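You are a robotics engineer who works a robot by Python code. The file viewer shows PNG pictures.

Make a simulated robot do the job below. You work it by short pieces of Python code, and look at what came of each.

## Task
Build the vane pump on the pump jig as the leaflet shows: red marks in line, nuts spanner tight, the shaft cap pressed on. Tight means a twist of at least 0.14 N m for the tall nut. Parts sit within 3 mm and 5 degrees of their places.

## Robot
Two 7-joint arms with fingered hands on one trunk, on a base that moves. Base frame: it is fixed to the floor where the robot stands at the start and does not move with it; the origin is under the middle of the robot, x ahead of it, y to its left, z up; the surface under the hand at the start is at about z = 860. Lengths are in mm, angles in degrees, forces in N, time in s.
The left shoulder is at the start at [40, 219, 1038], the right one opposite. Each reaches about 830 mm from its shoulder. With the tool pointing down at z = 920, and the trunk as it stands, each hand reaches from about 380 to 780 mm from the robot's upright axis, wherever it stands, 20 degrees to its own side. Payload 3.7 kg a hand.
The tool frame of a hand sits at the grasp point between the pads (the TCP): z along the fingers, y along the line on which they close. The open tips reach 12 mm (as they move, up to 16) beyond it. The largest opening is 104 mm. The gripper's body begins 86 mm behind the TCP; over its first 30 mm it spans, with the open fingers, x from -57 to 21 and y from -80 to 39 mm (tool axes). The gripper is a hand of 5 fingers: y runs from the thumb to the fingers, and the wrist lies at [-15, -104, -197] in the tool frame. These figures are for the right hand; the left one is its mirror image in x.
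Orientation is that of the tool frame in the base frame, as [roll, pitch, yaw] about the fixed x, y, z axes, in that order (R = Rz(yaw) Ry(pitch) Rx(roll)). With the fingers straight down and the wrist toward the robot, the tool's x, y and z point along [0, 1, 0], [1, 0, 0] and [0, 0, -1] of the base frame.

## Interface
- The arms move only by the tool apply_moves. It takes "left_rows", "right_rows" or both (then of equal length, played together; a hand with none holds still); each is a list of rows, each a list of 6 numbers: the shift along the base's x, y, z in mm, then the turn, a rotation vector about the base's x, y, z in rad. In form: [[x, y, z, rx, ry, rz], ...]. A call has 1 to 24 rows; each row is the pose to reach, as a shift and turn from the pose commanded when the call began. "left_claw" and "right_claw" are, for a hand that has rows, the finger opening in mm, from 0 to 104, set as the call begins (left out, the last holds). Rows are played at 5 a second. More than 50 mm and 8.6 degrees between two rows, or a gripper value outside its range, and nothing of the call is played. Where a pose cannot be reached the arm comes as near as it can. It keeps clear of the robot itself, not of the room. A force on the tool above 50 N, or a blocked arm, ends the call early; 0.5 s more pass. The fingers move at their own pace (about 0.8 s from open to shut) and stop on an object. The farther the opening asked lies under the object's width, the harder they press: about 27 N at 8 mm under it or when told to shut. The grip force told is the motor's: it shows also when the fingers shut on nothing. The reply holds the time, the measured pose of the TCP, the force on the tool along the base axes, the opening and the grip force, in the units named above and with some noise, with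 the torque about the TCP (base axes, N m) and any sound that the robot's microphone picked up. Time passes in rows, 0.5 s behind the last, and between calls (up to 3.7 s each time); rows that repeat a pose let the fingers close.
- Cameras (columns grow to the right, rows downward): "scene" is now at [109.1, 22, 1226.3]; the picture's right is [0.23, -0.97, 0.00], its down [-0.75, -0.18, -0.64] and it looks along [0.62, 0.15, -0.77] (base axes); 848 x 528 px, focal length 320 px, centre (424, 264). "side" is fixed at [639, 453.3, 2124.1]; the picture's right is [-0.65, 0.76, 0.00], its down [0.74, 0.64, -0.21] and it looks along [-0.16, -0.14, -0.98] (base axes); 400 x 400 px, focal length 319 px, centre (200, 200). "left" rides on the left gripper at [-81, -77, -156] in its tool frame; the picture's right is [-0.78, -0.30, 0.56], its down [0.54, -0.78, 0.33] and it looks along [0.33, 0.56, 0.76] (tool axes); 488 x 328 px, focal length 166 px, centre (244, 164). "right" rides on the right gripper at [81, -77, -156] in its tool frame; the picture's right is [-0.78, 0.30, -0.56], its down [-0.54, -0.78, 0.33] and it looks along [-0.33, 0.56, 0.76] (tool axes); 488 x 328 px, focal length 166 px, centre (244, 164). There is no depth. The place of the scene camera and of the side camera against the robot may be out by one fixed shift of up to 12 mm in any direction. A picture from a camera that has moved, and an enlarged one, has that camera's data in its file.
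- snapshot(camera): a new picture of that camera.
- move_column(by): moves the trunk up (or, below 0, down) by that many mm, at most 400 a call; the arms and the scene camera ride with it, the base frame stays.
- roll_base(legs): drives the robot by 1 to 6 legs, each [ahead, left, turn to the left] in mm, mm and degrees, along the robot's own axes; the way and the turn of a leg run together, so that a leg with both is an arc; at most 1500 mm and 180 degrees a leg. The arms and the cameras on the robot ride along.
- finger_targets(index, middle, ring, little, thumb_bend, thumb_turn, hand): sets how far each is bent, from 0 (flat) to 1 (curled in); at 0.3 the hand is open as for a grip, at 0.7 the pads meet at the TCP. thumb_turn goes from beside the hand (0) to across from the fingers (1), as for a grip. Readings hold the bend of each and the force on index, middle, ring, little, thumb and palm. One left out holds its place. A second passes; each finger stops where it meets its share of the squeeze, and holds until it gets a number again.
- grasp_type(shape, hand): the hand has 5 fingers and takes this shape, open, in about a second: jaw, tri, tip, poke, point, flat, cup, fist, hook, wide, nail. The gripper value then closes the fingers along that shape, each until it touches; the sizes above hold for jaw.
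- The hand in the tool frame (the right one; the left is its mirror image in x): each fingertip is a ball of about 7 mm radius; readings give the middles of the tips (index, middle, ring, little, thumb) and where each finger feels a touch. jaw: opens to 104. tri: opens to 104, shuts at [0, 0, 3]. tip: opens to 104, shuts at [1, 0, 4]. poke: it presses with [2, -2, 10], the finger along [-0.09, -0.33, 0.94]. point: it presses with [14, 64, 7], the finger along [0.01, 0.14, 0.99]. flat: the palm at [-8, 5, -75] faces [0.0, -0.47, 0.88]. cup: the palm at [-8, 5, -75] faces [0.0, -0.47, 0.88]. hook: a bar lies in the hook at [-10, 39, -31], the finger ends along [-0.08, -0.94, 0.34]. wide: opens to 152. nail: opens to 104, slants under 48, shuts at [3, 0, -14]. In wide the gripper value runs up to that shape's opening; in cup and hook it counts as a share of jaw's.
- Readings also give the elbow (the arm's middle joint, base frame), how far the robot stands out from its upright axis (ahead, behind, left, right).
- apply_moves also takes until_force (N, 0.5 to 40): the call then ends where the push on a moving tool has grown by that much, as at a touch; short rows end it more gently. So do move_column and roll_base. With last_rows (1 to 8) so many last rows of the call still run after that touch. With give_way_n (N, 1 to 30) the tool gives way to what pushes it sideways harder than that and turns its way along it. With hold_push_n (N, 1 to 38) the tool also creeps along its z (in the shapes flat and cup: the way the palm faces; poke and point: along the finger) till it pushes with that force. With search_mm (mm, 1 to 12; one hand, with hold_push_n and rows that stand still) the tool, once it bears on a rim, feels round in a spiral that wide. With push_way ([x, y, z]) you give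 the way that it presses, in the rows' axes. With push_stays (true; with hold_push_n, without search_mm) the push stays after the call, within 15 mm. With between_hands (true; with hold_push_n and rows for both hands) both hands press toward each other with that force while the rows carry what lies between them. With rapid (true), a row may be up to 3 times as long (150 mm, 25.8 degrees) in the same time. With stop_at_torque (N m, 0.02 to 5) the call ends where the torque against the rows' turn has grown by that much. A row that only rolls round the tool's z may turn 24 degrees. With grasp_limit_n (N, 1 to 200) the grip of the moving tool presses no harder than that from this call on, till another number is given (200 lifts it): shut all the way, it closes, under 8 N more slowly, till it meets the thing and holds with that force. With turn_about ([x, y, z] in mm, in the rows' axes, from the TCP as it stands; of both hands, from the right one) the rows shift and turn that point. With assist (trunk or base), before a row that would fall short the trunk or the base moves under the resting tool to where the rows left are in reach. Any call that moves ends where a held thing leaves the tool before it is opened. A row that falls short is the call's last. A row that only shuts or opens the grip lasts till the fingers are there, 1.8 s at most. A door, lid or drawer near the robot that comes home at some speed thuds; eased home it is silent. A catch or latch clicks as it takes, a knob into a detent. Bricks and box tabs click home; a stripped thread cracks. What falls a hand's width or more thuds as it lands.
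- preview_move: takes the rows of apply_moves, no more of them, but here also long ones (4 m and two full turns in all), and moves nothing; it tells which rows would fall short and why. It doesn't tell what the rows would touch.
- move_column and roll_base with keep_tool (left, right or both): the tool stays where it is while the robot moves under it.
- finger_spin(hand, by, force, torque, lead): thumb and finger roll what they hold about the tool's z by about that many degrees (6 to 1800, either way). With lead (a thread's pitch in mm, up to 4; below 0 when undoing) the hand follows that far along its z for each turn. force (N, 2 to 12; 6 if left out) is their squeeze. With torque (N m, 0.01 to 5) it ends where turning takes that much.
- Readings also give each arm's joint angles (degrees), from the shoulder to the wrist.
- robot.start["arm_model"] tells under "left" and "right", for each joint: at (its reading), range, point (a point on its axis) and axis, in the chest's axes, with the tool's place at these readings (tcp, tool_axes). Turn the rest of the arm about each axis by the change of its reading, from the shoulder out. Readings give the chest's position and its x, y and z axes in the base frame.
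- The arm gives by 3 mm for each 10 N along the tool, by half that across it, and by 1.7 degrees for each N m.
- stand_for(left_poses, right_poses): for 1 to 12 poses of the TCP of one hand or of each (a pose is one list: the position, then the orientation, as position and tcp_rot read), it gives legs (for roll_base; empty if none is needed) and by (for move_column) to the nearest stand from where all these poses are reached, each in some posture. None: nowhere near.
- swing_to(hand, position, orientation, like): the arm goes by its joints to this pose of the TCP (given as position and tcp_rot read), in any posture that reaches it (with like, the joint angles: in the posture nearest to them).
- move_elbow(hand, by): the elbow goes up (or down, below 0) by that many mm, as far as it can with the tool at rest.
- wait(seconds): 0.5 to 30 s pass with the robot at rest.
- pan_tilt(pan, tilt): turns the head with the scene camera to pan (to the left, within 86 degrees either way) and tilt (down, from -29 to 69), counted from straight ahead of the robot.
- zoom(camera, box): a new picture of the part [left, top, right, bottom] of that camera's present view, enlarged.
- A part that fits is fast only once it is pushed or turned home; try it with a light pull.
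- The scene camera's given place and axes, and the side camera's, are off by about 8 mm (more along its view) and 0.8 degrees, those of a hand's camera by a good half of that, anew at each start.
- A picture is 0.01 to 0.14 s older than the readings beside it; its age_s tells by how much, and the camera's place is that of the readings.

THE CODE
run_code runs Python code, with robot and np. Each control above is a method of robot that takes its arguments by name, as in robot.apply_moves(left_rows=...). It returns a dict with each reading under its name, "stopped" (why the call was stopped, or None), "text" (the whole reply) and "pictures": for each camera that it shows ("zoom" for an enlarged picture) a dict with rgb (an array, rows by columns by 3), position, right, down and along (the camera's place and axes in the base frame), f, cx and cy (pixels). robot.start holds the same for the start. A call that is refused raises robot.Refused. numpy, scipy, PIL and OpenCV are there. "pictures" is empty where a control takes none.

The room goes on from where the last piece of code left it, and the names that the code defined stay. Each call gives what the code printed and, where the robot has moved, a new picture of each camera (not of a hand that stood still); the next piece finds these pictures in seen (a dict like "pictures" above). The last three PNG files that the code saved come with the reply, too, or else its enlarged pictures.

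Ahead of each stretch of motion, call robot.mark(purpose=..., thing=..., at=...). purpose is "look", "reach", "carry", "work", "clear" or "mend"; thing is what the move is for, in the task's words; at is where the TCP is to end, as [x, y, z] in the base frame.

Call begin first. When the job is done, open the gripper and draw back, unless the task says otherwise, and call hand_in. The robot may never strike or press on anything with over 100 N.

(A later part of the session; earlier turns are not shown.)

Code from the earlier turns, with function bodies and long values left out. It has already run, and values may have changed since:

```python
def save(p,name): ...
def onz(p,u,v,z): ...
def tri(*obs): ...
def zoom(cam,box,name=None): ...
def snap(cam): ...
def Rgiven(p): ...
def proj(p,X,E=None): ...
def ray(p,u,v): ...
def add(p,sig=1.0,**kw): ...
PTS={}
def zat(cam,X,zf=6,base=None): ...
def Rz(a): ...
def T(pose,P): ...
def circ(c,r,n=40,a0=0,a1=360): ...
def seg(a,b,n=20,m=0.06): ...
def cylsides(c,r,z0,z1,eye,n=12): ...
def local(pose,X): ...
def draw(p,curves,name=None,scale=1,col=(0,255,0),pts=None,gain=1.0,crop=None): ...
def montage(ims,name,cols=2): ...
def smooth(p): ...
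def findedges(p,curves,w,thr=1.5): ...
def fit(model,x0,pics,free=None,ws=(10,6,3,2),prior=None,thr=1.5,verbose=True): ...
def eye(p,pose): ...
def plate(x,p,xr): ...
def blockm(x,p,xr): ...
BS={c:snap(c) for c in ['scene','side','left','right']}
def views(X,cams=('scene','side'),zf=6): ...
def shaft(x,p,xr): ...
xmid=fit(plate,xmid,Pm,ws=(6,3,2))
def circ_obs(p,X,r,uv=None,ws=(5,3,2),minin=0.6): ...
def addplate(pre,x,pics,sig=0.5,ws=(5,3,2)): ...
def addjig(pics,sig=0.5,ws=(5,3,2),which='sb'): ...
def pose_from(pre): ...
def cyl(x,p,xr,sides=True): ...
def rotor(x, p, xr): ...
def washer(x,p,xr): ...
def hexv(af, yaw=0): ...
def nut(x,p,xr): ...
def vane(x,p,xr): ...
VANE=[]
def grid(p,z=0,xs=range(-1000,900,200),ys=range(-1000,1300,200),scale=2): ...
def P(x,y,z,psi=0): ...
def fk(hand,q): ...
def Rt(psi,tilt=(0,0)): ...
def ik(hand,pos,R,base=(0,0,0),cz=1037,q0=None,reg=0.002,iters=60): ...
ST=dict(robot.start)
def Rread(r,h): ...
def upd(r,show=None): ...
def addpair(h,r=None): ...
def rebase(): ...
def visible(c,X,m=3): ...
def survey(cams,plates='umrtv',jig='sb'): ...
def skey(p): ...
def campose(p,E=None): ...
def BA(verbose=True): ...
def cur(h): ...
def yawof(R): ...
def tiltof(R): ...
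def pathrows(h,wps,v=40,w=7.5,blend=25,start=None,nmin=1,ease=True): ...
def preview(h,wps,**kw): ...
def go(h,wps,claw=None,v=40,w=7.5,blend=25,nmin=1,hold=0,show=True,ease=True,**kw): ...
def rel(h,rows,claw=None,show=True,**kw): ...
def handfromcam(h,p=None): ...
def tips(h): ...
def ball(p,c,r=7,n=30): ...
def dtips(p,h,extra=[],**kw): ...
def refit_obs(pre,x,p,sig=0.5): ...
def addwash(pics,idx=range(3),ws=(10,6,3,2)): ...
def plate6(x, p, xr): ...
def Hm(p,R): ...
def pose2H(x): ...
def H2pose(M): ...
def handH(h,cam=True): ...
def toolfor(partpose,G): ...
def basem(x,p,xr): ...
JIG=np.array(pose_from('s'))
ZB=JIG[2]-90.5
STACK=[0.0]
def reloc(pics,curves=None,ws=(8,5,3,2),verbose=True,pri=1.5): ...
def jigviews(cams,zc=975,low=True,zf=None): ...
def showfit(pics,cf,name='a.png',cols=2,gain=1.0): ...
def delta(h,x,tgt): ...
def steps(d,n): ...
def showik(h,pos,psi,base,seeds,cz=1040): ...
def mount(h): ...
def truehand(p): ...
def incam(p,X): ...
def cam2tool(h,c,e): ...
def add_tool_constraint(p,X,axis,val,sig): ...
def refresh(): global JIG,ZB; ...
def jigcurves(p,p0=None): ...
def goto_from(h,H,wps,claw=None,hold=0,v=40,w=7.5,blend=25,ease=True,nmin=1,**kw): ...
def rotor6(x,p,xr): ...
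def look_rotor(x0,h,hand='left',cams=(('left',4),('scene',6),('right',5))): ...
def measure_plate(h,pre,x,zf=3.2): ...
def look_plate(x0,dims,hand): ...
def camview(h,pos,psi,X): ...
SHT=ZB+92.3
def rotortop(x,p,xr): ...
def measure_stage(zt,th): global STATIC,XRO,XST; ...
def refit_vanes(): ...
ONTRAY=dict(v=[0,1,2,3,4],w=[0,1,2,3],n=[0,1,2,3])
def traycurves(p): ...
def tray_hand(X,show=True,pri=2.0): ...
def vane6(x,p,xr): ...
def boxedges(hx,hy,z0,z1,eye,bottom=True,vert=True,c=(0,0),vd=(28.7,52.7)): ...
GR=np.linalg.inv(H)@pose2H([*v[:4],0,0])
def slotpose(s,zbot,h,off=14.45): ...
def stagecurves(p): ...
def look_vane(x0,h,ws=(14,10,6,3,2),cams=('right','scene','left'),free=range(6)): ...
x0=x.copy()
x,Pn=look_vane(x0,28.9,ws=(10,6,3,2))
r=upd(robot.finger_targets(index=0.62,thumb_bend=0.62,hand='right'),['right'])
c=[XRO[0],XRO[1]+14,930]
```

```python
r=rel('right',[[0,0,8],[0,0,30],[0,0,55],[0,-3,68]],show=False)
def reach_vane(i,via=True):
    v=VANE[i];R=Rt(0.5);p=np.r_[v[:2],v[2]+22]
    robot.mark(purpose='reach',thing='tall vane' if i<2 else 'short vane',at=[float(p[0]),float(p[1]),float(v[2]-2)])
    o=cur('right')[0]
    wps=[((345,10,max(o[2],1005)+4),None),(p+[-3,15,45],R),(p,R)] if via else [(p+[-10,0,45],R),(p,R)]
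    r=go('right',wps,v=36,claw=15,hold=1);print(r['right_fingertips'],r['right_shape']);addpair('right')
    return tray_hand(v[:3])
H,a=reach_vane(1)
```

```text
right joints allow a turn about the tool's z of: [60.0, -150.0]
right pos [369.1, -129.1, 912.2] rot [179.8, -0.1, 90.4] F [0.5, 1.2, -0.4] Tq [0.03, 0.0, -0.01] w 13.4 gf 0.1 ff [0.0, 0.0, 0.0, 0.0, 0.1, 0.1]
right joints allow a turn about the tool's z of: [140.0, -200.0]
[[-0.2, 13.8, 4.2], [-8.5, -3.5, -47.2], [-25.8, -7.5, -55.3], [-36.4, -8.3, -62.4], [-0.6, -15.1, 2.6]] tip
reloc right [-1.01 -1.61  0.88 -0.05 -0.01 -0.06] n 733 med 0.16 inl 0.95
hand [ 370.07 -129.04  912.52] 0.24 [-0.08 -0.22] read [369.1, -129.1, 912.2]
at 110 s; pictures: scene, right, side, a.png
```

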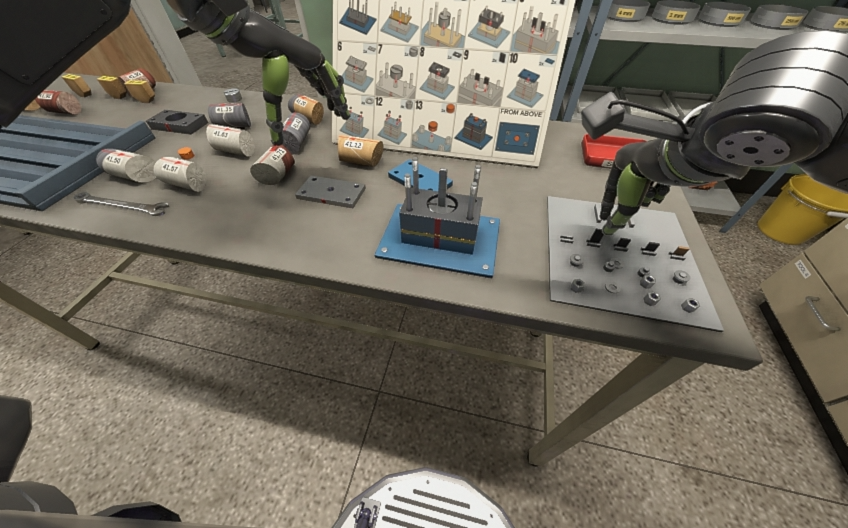

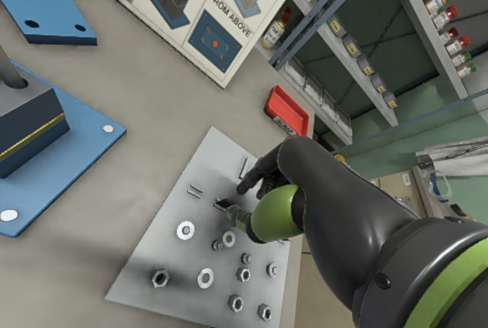

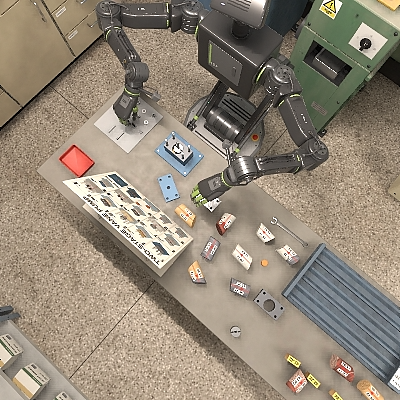

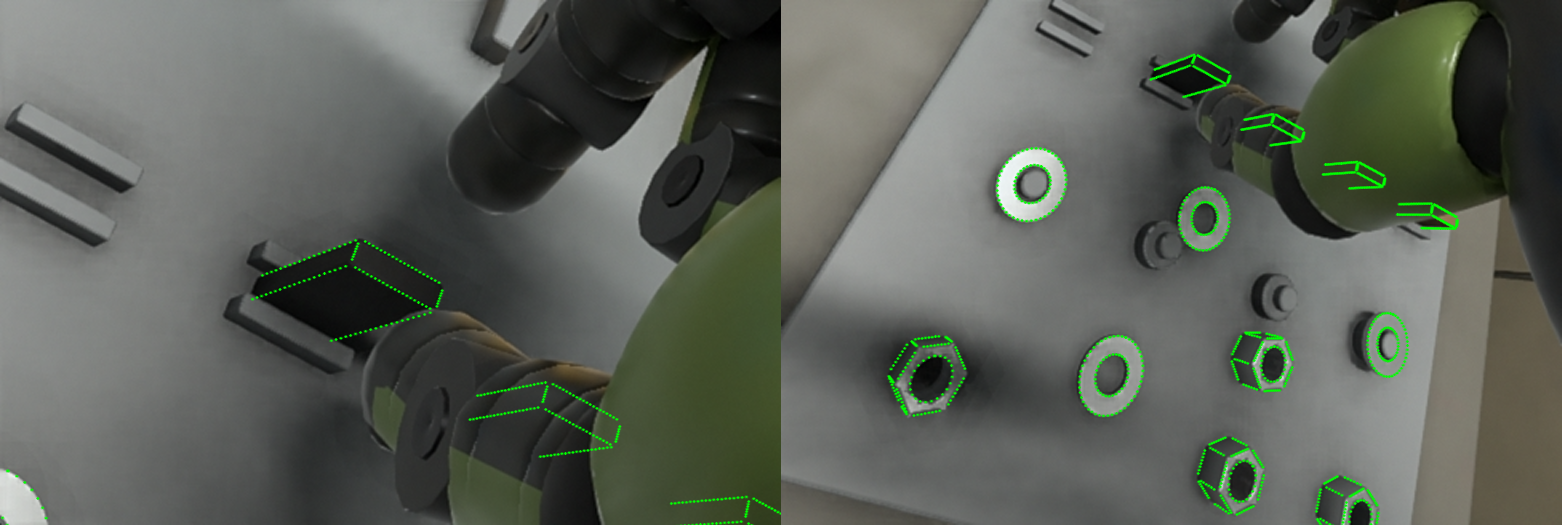

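```python
def pick_vane(i,H,side,dz=-2.0):
    global GR
    v=VANE[i];R=Rt(-1.5);p=np.r_[v[:2],v[2]+dz]-R@[0.2-side*0.9,-0.4,0]
    r=goto_from('right',H,[(p+[0,0,9],R),(p,R)],v=12,hold=0,show=False)
    H,a=tray_hand(v[:3],False);e=p-H[:3,3];print('err',-e)
    e=np.where(np.abs(e)>0.6,e*0.8,0)
    r=rel('right',[e]*3,claw=0,grasp_limit_n=7.5);print(r['right_fingertips'],r.get('right_touch'))
    H,a=tray_hand(v[:3],False)
    x=fit(vane6,[*v[:4],0,0,v[6]],[a],free=[0,1,3],ws=(8,5,3,2),prior=[1,1,1,4,4,4,1])
    GR=np.linalg.inv(H)@pose2H(x[:6]);print('in tool',GR[:3,3])
    draw(a,vane6(x,a,x),'a.png',scale=1.6,gain=1.8)
    return H
H=pick_vane(1,H,-1)
```

```text
right joints allow a turn about the tool's z of: [140.0, -210.0]
reloc right [-1.04 -1.92  0.42 -0.01  0.03 -0.02] n 726 med 0.15 inl 0.93
hand [ 369.27 -129.51  890.73] -1.23 [0.31 0.05] read [368.3, -128.6, 891.7]
err [-0.29 -0.09 -0.06]
right pos [368.6, -128.7, 891.9] rot [179.9, -0.2, 88.8] F [0.6, -0.8, -0.2] Tq [0.03, -0.07, -0.05] w 4.1 gf 7.6 ff [6.4, 0.1, 0.1, 0.1, 5.5, 0.0]
right joints allow a turn about the tool's z of: [140.0, -210.0]
[[2.1, 6.7, 4.0], [-9.3, -3.3, -56.1], [-24.8, -7.3, -62.6], [-36.3, -7.1, -67.9], [0.2, -8.2, 1.5]] [[1.9, 0.9, 3.5], None, None, None, [1.5, -2.8, 2.0]]
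reloc right [-3.66 -0.33  1.47  0.13  0.63 -0.37] n 519 med 0.34 inl 0.88
hand [ 369.25 -130.2   889.41] -1.11 [-0.28 -0.3 ] read [368.6, -128.7, 891.9]
fit [ 369.36 -128.4   892.79    0.89    0.      0.     28.81] n 46 med 0.2 inl 0.83
in tool [ 1.78  0.09 -3.39]
at 113 s; pictures: scene, right, side, a.png
```

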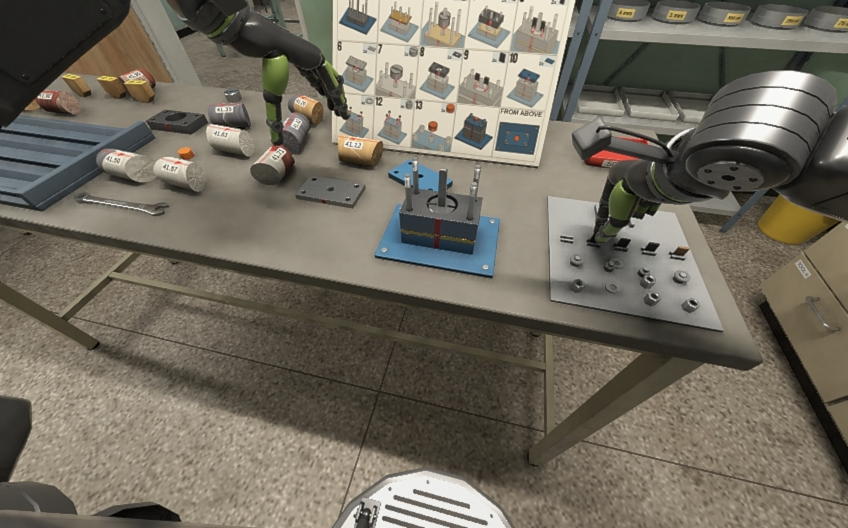

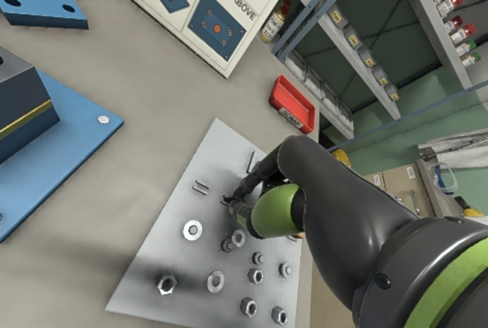

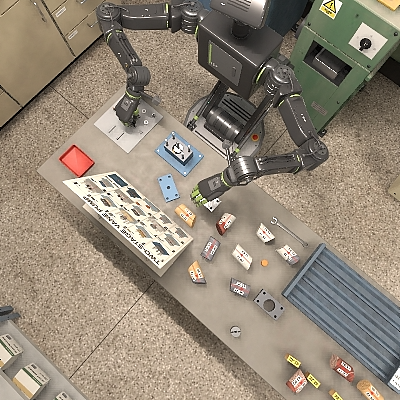

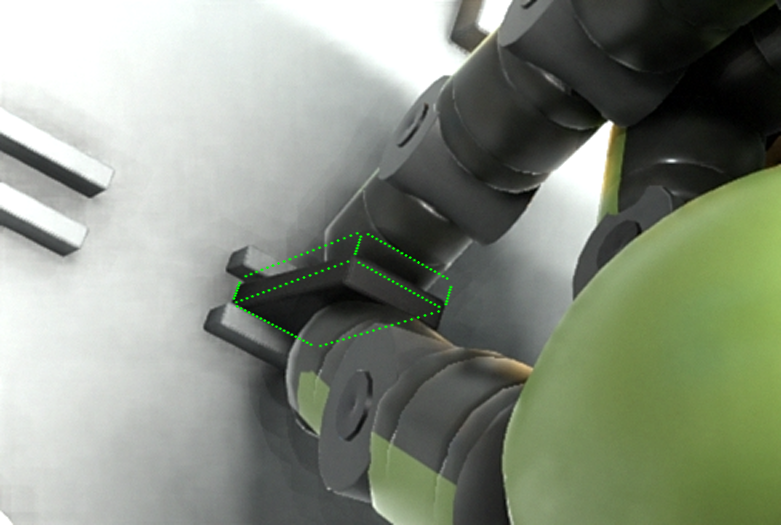

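```python
def carry_vane(i,H,side,h):
    ONTRAY['v'].remove(i)
    p,R=toolfor(slotpose(side,7,h),GR);R=Rt(-3,(0,-2))
    robot.mark(purpose='carry',thing='tall vane' if i<2 else 'short vane',at=[float(p[0]),float(p[1]),float(XRO[2]+13)])
    o=H[:3,3];zh=SHT+h+2
    r=goto_from('right',H,[(o+[0,0,35],None),((362,max(o[1]+30,-110),985),None)],v=30,show=False)
    r=upd(robot.finger_targets(middle=0.15,ring=0.1,little=0.05,hand='right'))
    r=go('right',[((345,-5,zh+6),R),((p[0],p[1]+side*1.5,zh+2),R)],v=24,grasp_limit_n=200);print(r['right_fingertips'],r.get('right_touch'))
    if r['right_bend'][2]>0.35:
        r=upd(robot.finger_targets(middle=0.15,ring=0.1,little=0.05,hand='right'),['right']);print(r['right_fingertips'])
carry_vane(1,H,-1,28.9)
x,Pn=look_vane(H2pose(handH('right')@GR),28.9,ws=(20,14,10,6,3,2))
```

```text
right joints allow a turn about the tool's z of: [130.0, -150.0]
right pos [334.0, 76.2, 1013.0] rot [178.0, -0.1, 86.9] F [0.7, 0.2, 0.2] Tq [0.04, 0.01, -0.02] w 0.1 gf 6.4 ff [6.2, 0.0, 0.0, 0.0, 6.2, 0.0]
right joints allow a turn about the tool's z of: [70.0, -150.0]
[[3.2, 5.4, 3.1], [-10.6, 4.4, -32.6], [-27.0, -0.5, -38.6], [-37.2, -3.5, -48.6], [-0.5, -8.2, 3.0]] [[1.9, 0.5, 3.6], None, None, None, [0.7, -3.2, 3.0]]
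right pos [334.0, 76.0, 1013.0] rot [178.2, -0.2, 87.0] F [-0.1, -0.5, 0.4] Tq [0.01, 0.0, 0.0] w 0.1 gf 5.7 ff [6.0, 0.0, 0.0, 0.0, 6.1, 0.1]
[[1.6, 6.3, 3.2], [-10.5, 27.4, -10.7], [-27.2, 21.1, -17.0], [-39.5, 14.1, -28.7], [-0.5, -8.2, 3.0]]
fit [ 332.1    78.2  1014.35    2.98    0.63   -0.06   28.9 ] n 159 med 0.32 inl 0.91
bottom in rotor frame [ -1.96 -15.48  61.54] yaw 2.81 tilt [ 0.63 -0.06]
at 119 s; pictures: scene, right, side, a.png
```

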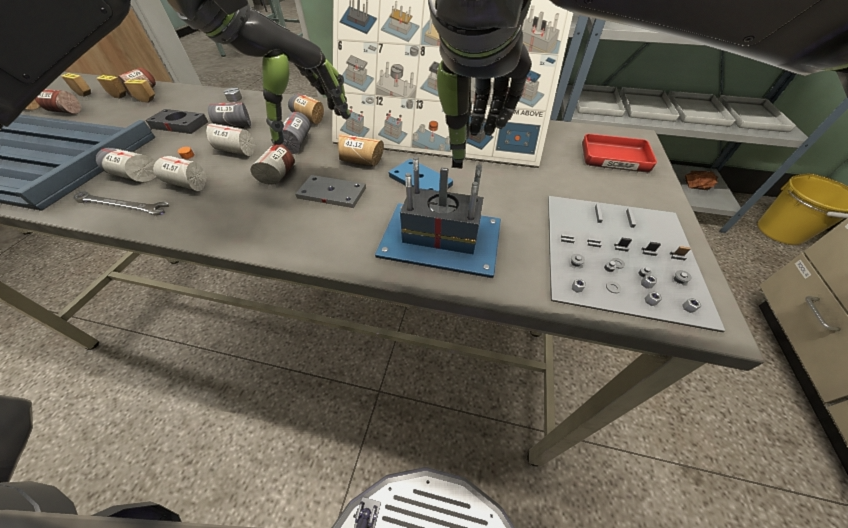

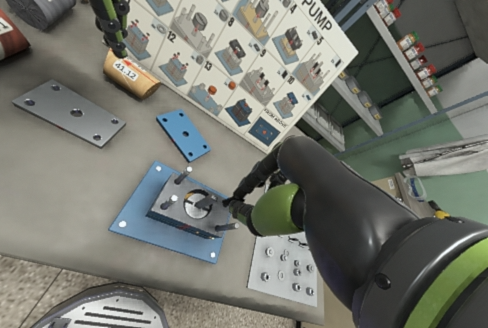

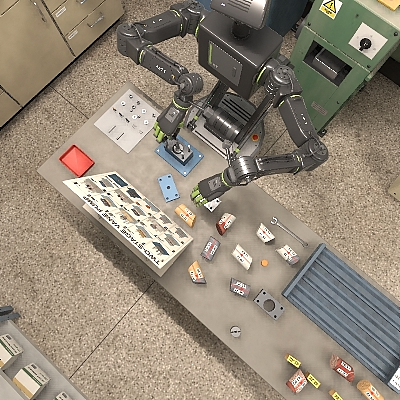

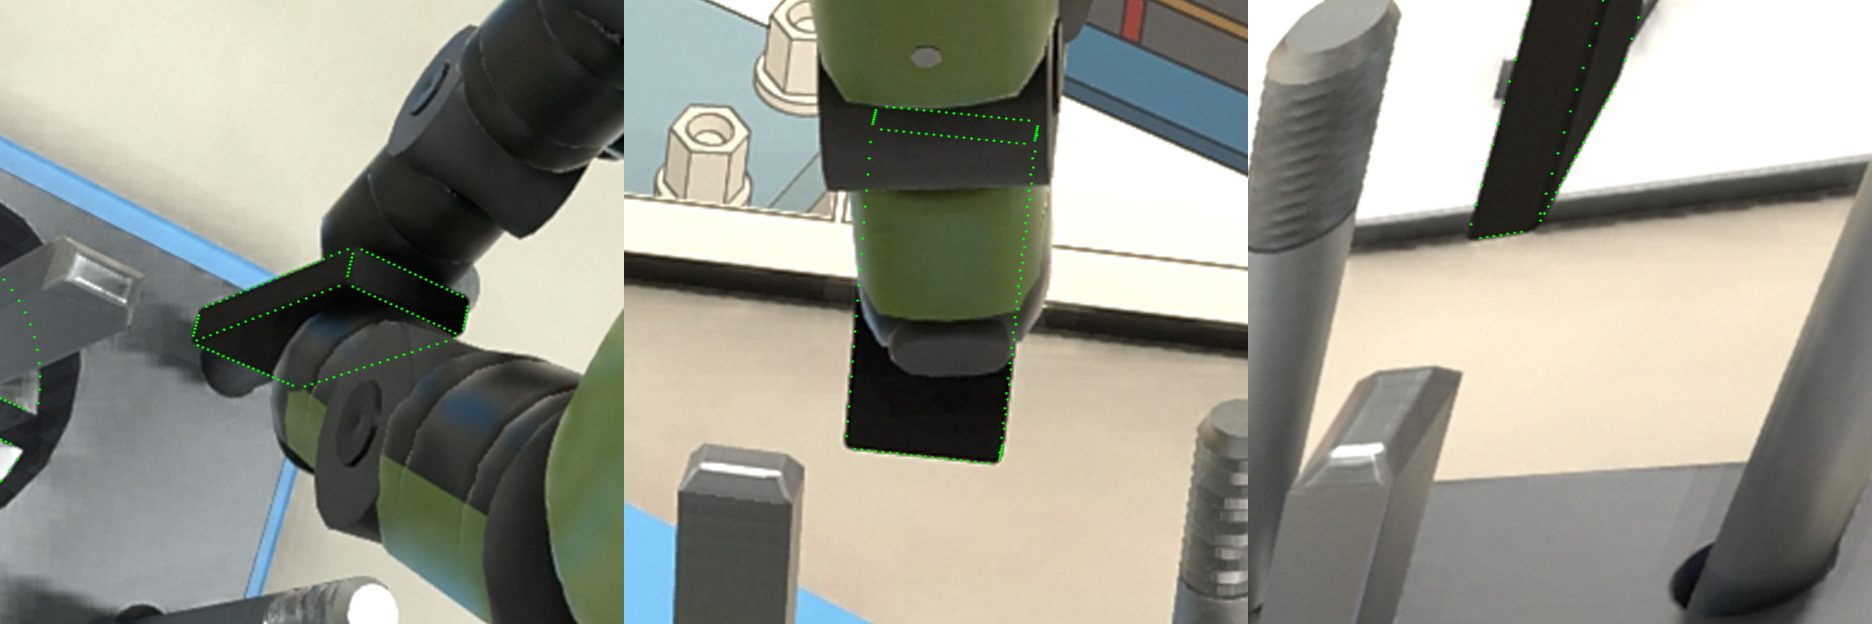

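```python
for k in range(2):
    r=upd(robot.finger_targets(middle=0.15,ring=0.1,little=0.05,hand='right'));print(r['right_fingertips'],r['right_bend'])
    if r['right_fingertips'][2][1]>40: break
x,Pn=look_vane(x,28.9,ws=(8,5,3,2))
def vane_down(x,side,h,gap=2.0):
    tg=slotpose(side,gap,h);d=delta('right',x[:6],tg);print(d)
    n=max(4,int(abs(d[2])/8)+2);rows=[]
    for k in range(1,n+1):
        f=k/n;q=d*min(1,f*3);q[1]=d[1]*f;q[2]=d[2]*(3*f*f-2*f**3);rows.append(q)
    r=rel('right',rows+[d],until_force=2.5);print(r['right_fingertips'])
    return look_vane(tg,h)
if ST['right_fingertips'][2][1]>38: x,Pn=vane_down(x,-1,28.9)
```

```text
[[1.6, 6.3, 3.2], [-11.3, 61.5, -1.5], [-29.4, 55.4, -7.7], [-43.9, 43.7, -21.3], [-0.4, -8.6, 2.8]] [0.7, 0.3, 0.35, 0.46, 0.69, 1.0]
fit [ 332.12   78.   1014.71    4.56    1.09    0.21   28.9 ] n 141 med 0.19 inl 0.94
bottom in rotor frame [ -2.08 -15.45  61.9 ] yaw 4.39 tilt [1.09 0.21]
[  1.82   1.39 -59.85  -0.02  -0.    -0.08]
right pos [336.1, 76.4, 952.9] rot [177.9, 0.8, 82.5] F [-0.9, 0.0, 0.1] Tq [0.02, 0.0, -0.02] w 0.1 gf 6.1 ff [5.8, 0.0, 0.1, 0.0, 5.8, 0.1]
right joints allow a turn about the tool's z of: [80.0, -170.0]
[[1.6, 6.3, 3.2], [-10.7, 63.5, -2.2], [-29.1, 57.6, -7.8], [-45.8, 48.9, -23.8], [-0.4, -8.6, 2.8]]
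fit [333.79  79.42 955.68  14.48  -1.58  -1.43  28.9 ] n 105 med 0.43 inl 0.82
bottom in rotor frame [  0.42 -15.38   2.89] yaw 14.31 tilt [-1.58 -1.43]
at 123 s; pictures: scene, right, side, a.png
```

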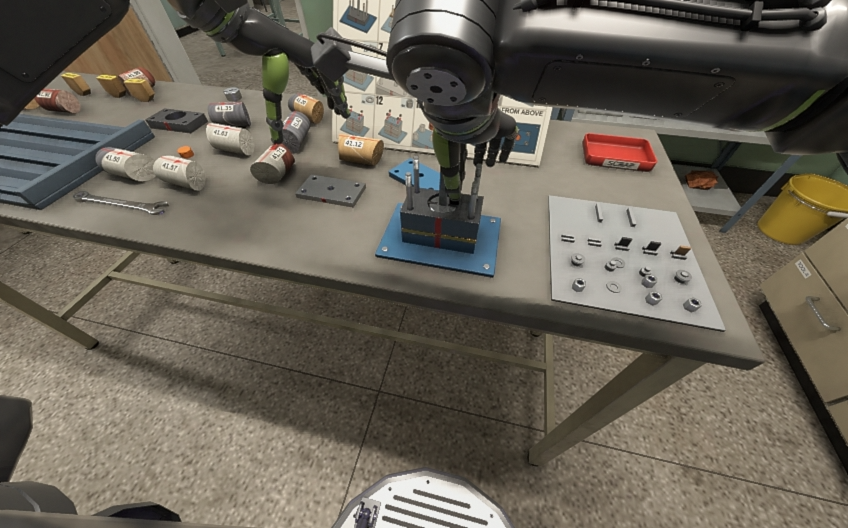

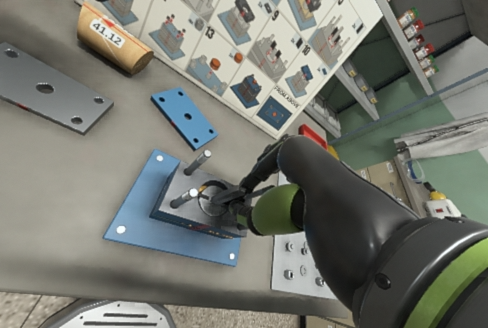

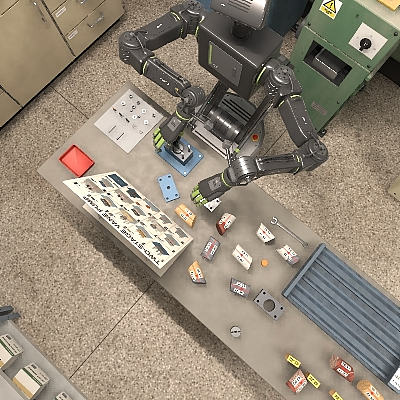

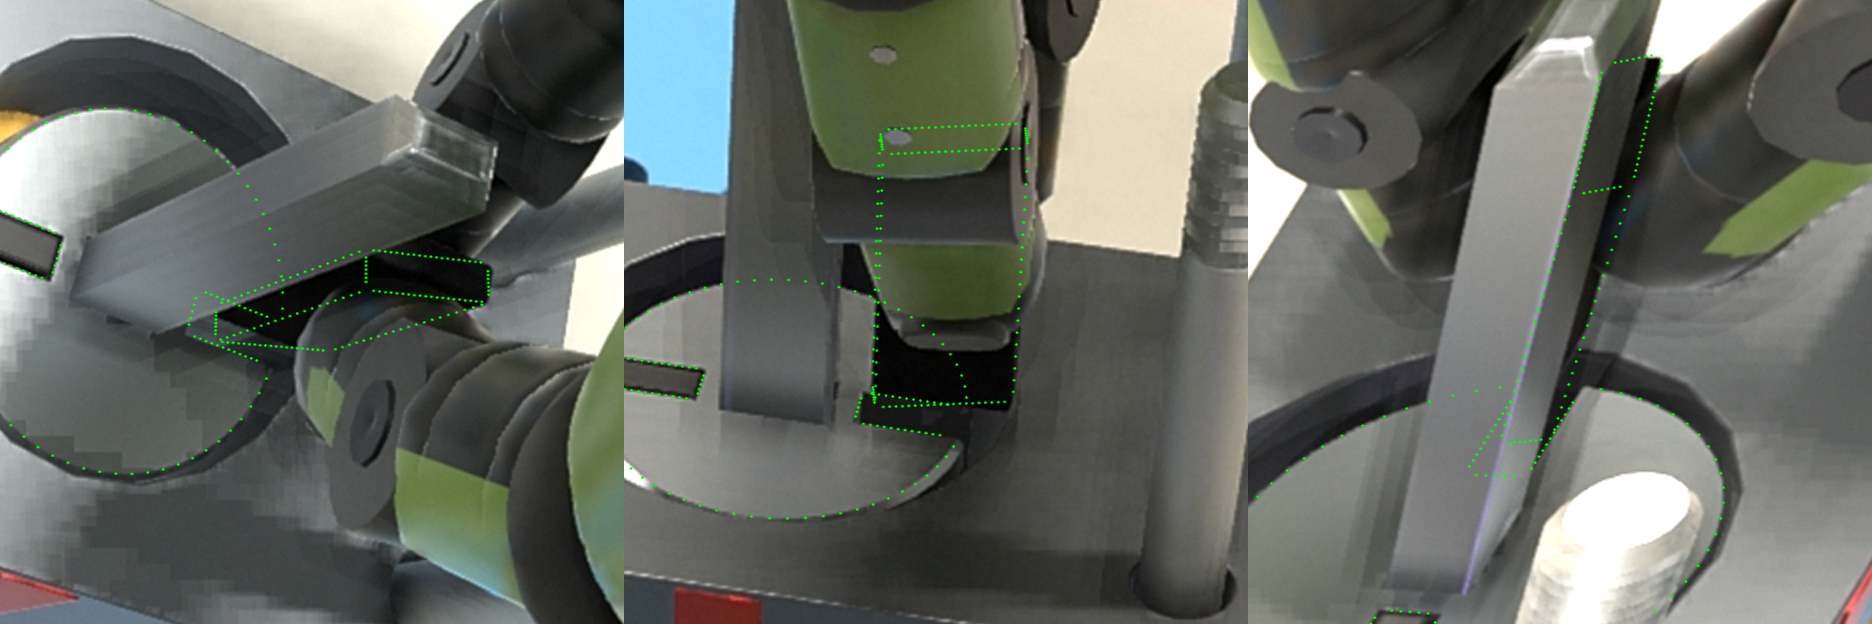

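```python
OCC=[None]
def capsule_hit(o,P,a,b,r):
    "does the segment o->P (stopping 0.5 mm short) pass within r of segment a-b"
    d=P-o;L=np.linalg.norm(d,axis=1,keepdims=True);d=d/L;L=L[:,0]-0.5
    hit=np.zeros(len(P),bool)
    for t in np.linspace(0,1,max(2,int(np.linalg.norm(b-a)/(0.5*r)))):
        c=a+t*(b-a);s=np.clip(d@(c-o),0,L);hit|=np.linalg.norm(o+d*s[:,None]-c,axis=1)<r
    return hit
def occ_jig(o,P):
    m=np.zeros(len(P),bool);z0=ZB+STACK[0]
    for yy in(-2.5,0,2.5): m|=capsule_hit(o,P,np.array([JIG[0],JIG[1]+yy,z0]),np.array([JIG[0],JIG[1]+yy,SHT-2]),4.1)
    for n in('sNL','sNR','sFL','sFR'): m|=capsule_hit(o,P,np.r_[PTS[n][:2],z0],PTS[n]-[0,0,3],4.6)
    return m
def occ_thumb(o,P,h='right',Hh=None):
    Hh=Hh if Hh is not None else HNOW[0];tp=np.array(ST[h+'_fingertips']);s=1 if h=='right' else -1;m=np.zeros(len(P),bool)
    W=lambda q:Hh[:3,:3]@q+Hh[:3,3]
    d=np.array([s*0.1,-0.55,-0.83]);t=tp[4]+[0,-2.2,0]
    m|=capsule_hit(o,P,W(t),W(t+d*22),7.8)|capsule_hit(o,P,W(t+d*18),W(t+d*50),10.5)
    t=tp[0]+[0,2,0];d=np.array([s*0.05,0.55,-0.83]);m|=capsule_hit(o,P,W(t),W(t+d*40),7.2)
    return m
HNOW=[None]
_fe=findedges
def findedges(p,curves,w,thr=1.5):
    Q,N,ok=_fe(p,curves,w,thr)
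    if OCC[0] is not None: ok=ok&~OCC[0](campose(p)[0],np.concatenate(curves))
    return Q,N,ok
def look_vane(x0,h,ws=(14,10,6,3,2),cams=('right','scene','left'),free=range(6),prior=[3,3,3,4,4,4,1],usegr=False,Pn=None):
    if Pn is None:
        rebase();c=T(x0[:6],[[0,0,-h*0.65]])[0]
        Pn=[zat(k,c,6,BS[k]) for k in cams]
        far=[zat(k,[JIG[0],JIG[1],935],zf,BS[k]) for k,zf in(('right',3),('scene',4.5),('left',2.5)) if k in cams]
        reloc(Pn+far,stagecurves,verbose=False)
    HNOW[0]=truehand(Pn[0])
    if usegr: x0=H2pose(HNOW[0]@GR);print('by hand',x0)
    c=T(x0[:6],[[0,0,-h*0.65]])[0]
    OCC[0]=lambda o,P:occ_jig(o,P)|occ_thumb(o,P)|(P[:,2]<XRO[2]+0.2)
    try: x=fit(vane6,[*x0[:6],h],Pn,free=free,ws=ws,prior=prior)
    finally: OCC[0]=None
    ims=[]
    for p in Pn:
        u=proj(p,c);s=2.4 if p['cam']=='scene' else 2;W=[848,488][p['cam']!='scene'];Hh=[528,328][p['cam']!='scene'];w=130 if p['cam']=='scene' else 156
        l=int(np.clip(u[0]-w,0,W-2*w));t=int(np.clip(u[1]-w,0,Hh-2*w))
        ims.append(draw(p,vane6(x,p,x)+rotortop(XRO,p,XRO),scale=s,gain=1.7,crop=(l,t,l+2*w,t+2*w)))
    montage(ims,'a.png',3)
    b=local(XRO,T(x[:6],[[0,0,-h]])[0]);print('bottom in rotor frame',b,'yaw',round(x[3]-XRO[3],2),'tilt',x[4:6])
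    return x,Pn
x0=np.array(slotpose(-1,2.5,28.9));x0[1]-=0.8;x0[0]+=0.3
x,Pn=look_vane(x0,28.9,ws=(6,4,3,2),Pn=Pn,prior=[1,1,1,1,1,1,1])
```

```text
fit [335.62  78.65 954.95   0.08   0.07   0.28  28.9 ] n 104 med 0.24 inl 0.95
bottom in rotor frame [  1.38 -15.32   2.14] yaw -0.09 tilt [0.07 0.28]
at 123 s; pictures: a.png
```

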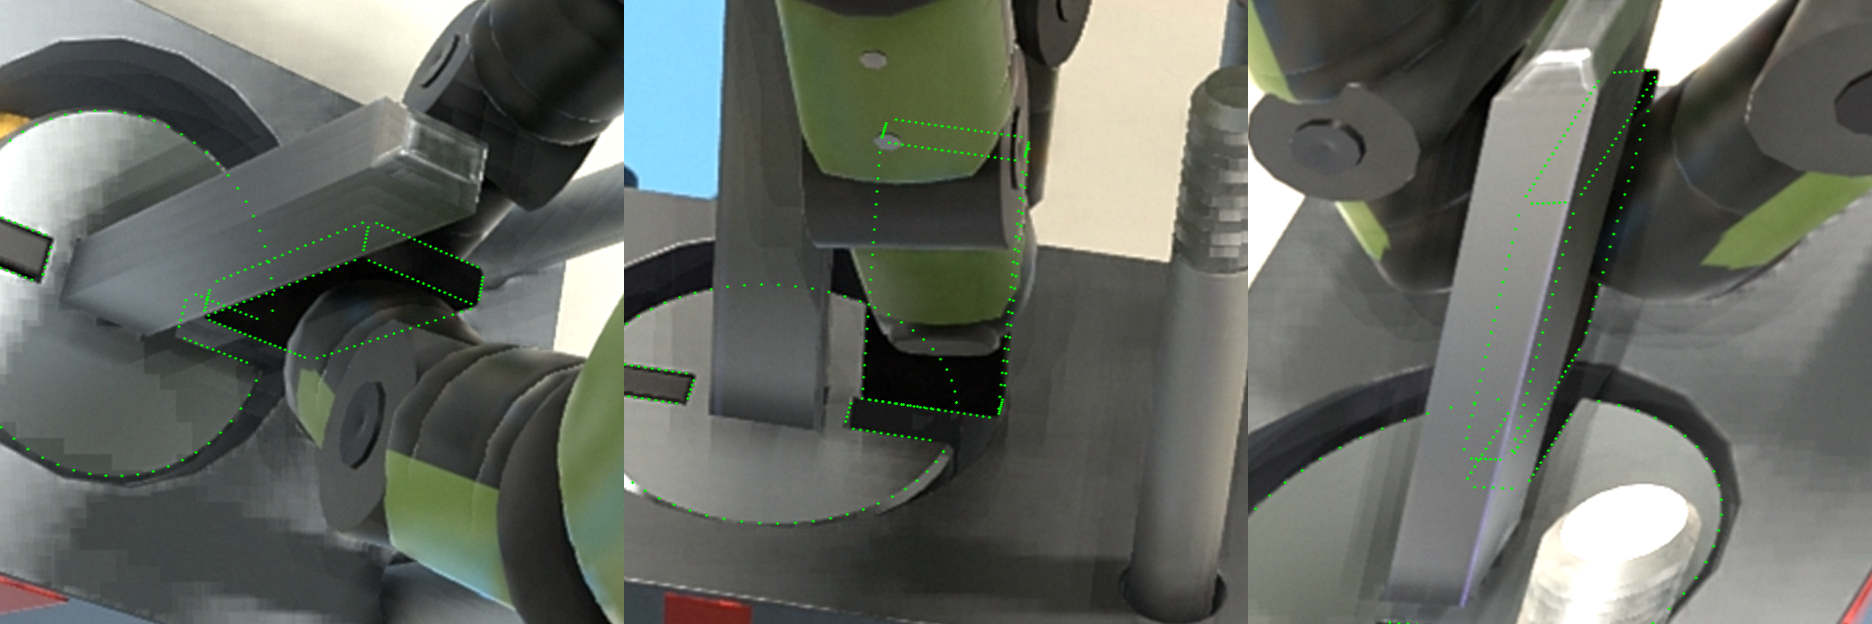

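```python
GR=np.linalg.inv(HNOW[0])@pose2H(x[:6])
r=rel('right',[[-1.1,0.75,-1.0]]*2)
x,Pn=look_vane(x,28.9,ws=(5,3,2),usegr=True,prior=[.7,.7,.7,1,1,1,1])
```

```text
right pos [334.0, 77.6, 952.3] rot [177.9, 0.9, 82.5] F [-0.5, 0.2, -0.1] Tq [0.0, -0.01, -0.02] w 0.1 gf 6.0 ff [5.8, 0.0, 0.0, 0.0, 5.7, 0.0]
right joints allow a turn about the tool's z of: [80.0, -170.0]
by hand [333.53  79.17 953.97   0.16   0.07   0.31]
fit [333.69  79.11 953.9    0.32  -0.14   0.64  28.9 ] n 129 med 0.29 inl 0.94
bottom in rotor frame [ -0.73 -14.97   1.09] yaw 0.15 tilt [-0.14  0.64]
at 124 s; pictures: scene, side, a.png
```

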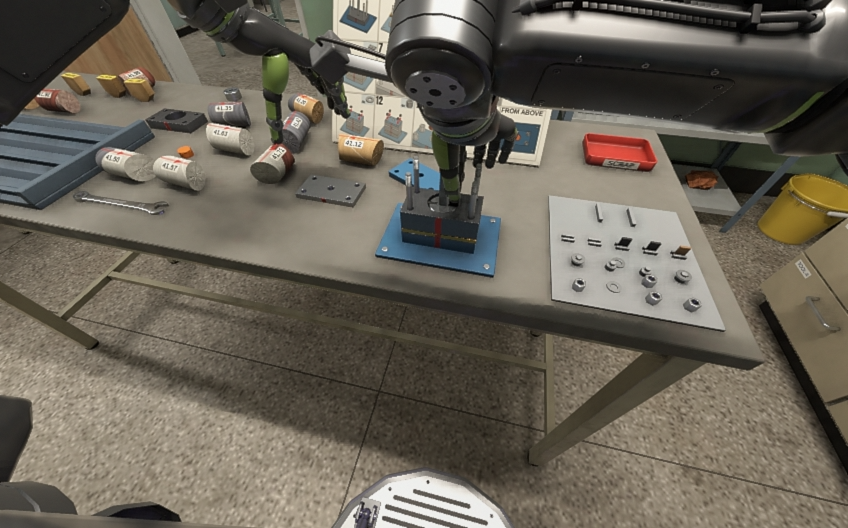

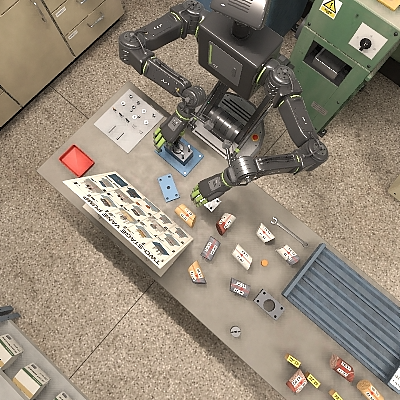

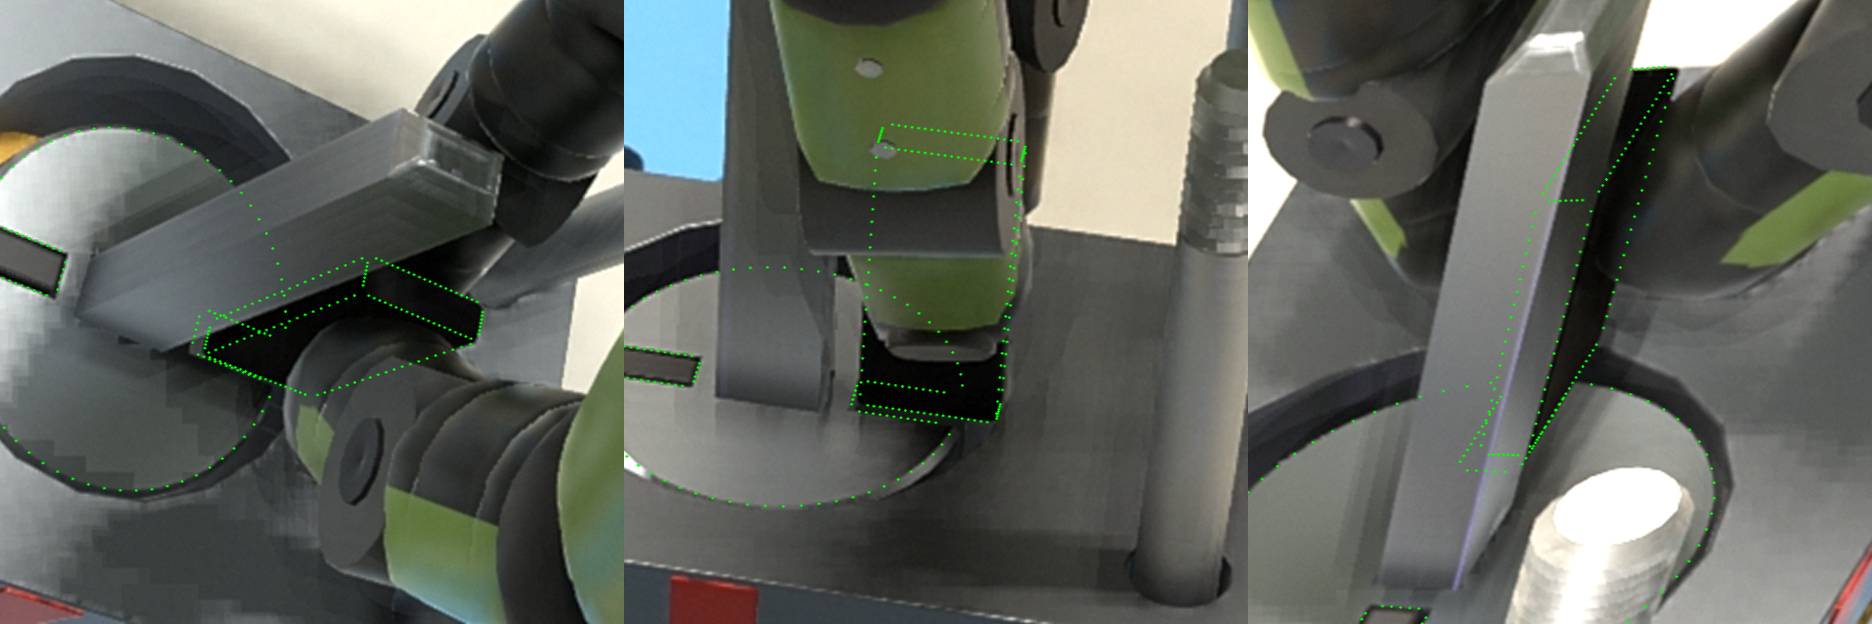

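```python
r=rel('right',[[0.55,0.5,-z] for z in [0.2,0.9,1.7,2.6,4,6,8.5,11,13.5]],until_force=1.6)
x,Pn=look_vane(x,28.9,ws=(5,3,2),usegr=True,prior=[.7,.7,.7,2,2,2,1])
```

```text
right pos [335.6, 78.3, 938.8] rot [177.9, 0.8, 82.5] F [0.1, -0.2, -0.9] Tq [0.01, -0.01, 0.04] w 0.1 gf 5.8 ff [5.9, 0.0, 0.0, 0.0, 5.9, 0.0]
right joints allow a turn about the tool's z of: [80.0, -170.0]
by hand [334.29  79.9  940.52   0.08   0.11   0.23]
fit [334.8   79.72 940.12  -1.72  -1.12   1.18  28.9 ] n 65 med 0.31 inl 0.88
bottom in rotor frame [  0.11 -14.85 -12.67] yaw -1.89 tilt [-1.12  1.18]
at 126 s; pictures: scene, right, side, a.png
```

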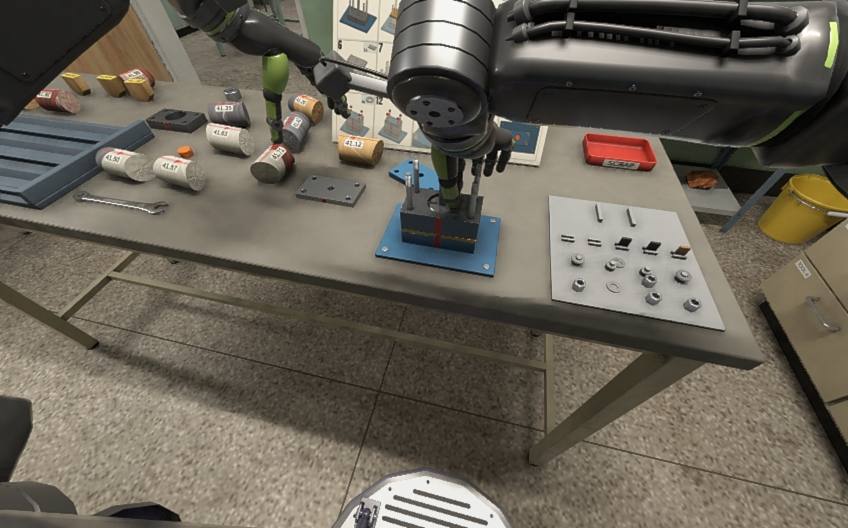

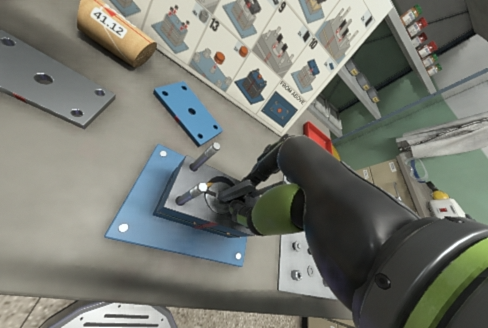

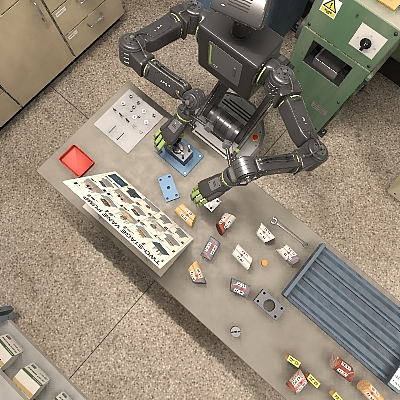

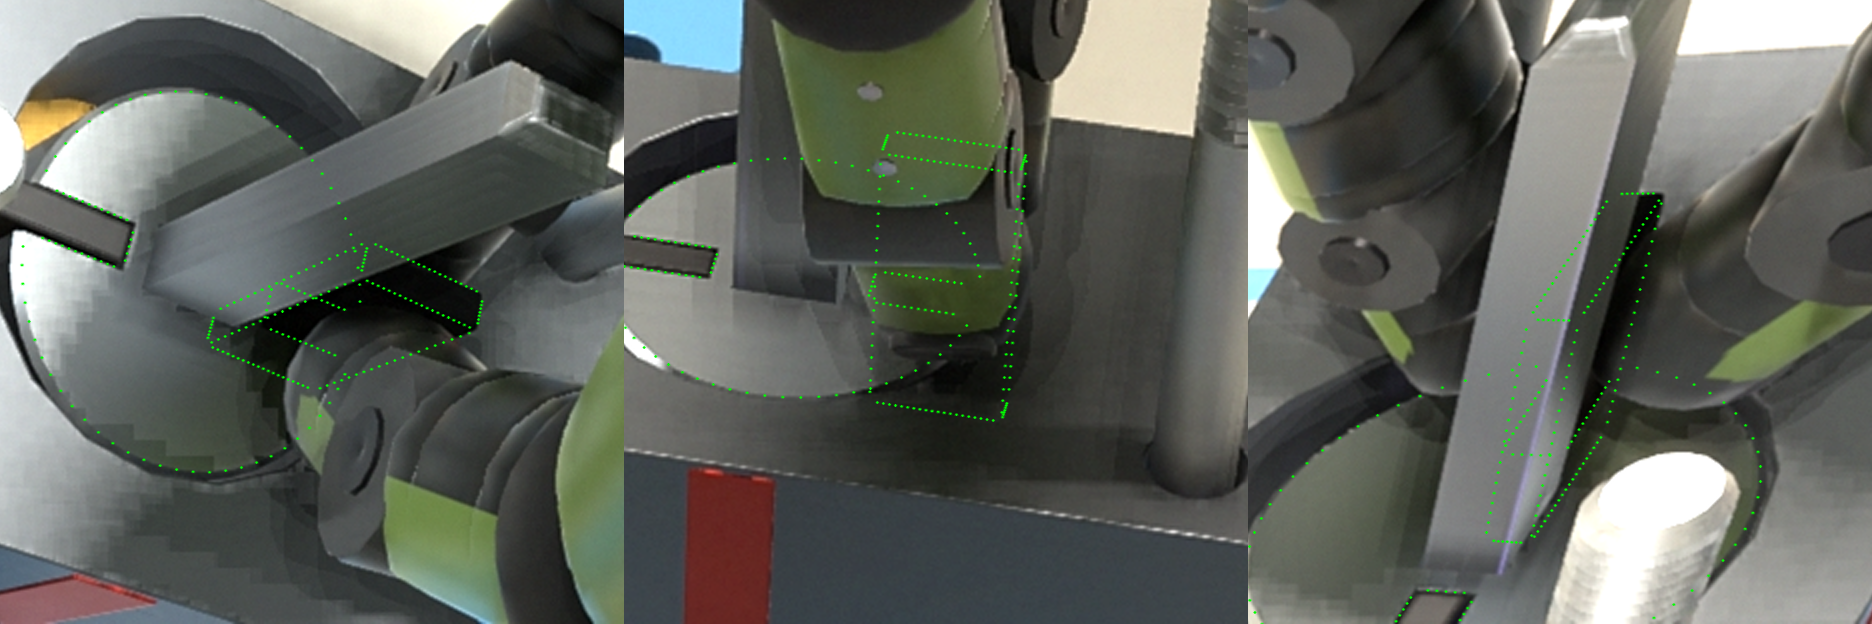

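```python
robot.mark(purpose='clear',thing='tall vane',at=[265,-140,1060])
r=upd(robot.finger_targets(index=0.62,thumb_bend=0.64,hand='right'),['right'])
def both(wl,wr,lclaw=None,rclaw=None,vl=36,vr=36,Hl=None,Hr=None,**kw):
    sl=(Hl[:3,3],Hl[:3,:3]) if Hl is not None else None;sr=(Hr[:3,3],Hr[:3,:3]) if Hr is not None else None
    n=max(len(pathrows('left',wl,vl,start=sl)),len(pathrows('right',wr,vr,start=sr)))
    a=dict(left_rows=pathrows('left',wl,vl,start=sl,nmin=n),right_rows=pathrows('right',wr,vr,start=sr,nmin=n))
    if lclaw is not None: a['left_claw']=lclaw
    if rclaw is not None: a['right_claw']=rclaw
    r=upd(robot.apply_moves(**a,**kw),['left','right']);return r
rebase();c=[XRO[0],XRO[1]-14,930]
montage([draw(zat(k,c,6,BS[k]),[],scale=1 if k=='scene' else 1.6,gain=1.6) for k in('scene','right')],'a.png')
xmid[:4]=pose_from('m');print(xmid[:4])
o=cur('right')[0];R=Rt(xmid[3]);p=np.r_[xmid[:2],915]-R@[2,0,0]
robot.mark(purpose='reach',thing='middle plate',at=[float(p[0]),float(p[1]),871])
r=both([(p,R)],[(o+[0,0,80],None),((265,-140,1060),Rt(15))],lclaw=76)
```

```text
right pos [335.7, 78.2, 939.1] rot [177.9, 0.8, 82.5] F [0.6, 0.4, -0.3] Tq [0.01, 0.03, -0.03] w 15.4 gf 0.1 ff [0.0, 0.0, 0.1, 0.1, 0.0, 0.0]
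[401.78 302.92 868.08  -1.39]
left pos [402.5, 299.9, 914.2] rot [-180.0, 0.0, 88.7] F [-0.6, 0.2, 0.5] Tq [-0.04, 0.03, -0.03] w 74.0 gf 0.0 ff [0.1, 0.0, 0.1, 0.1, 0.1, 0.0]
right pos [263.4, -140.6, 1060.7] rot [-179.8, 0.3, 105.0] F [0.1, -0.2, -0.6] Tq [0.01, 0.0, 0.0] w 14.5 gf 0.0 ff [0.1, 0.0, 0.0, 0.0, 0.0, 0.0]
at 130 s; pictures: scene, right, left, side, a.png
```

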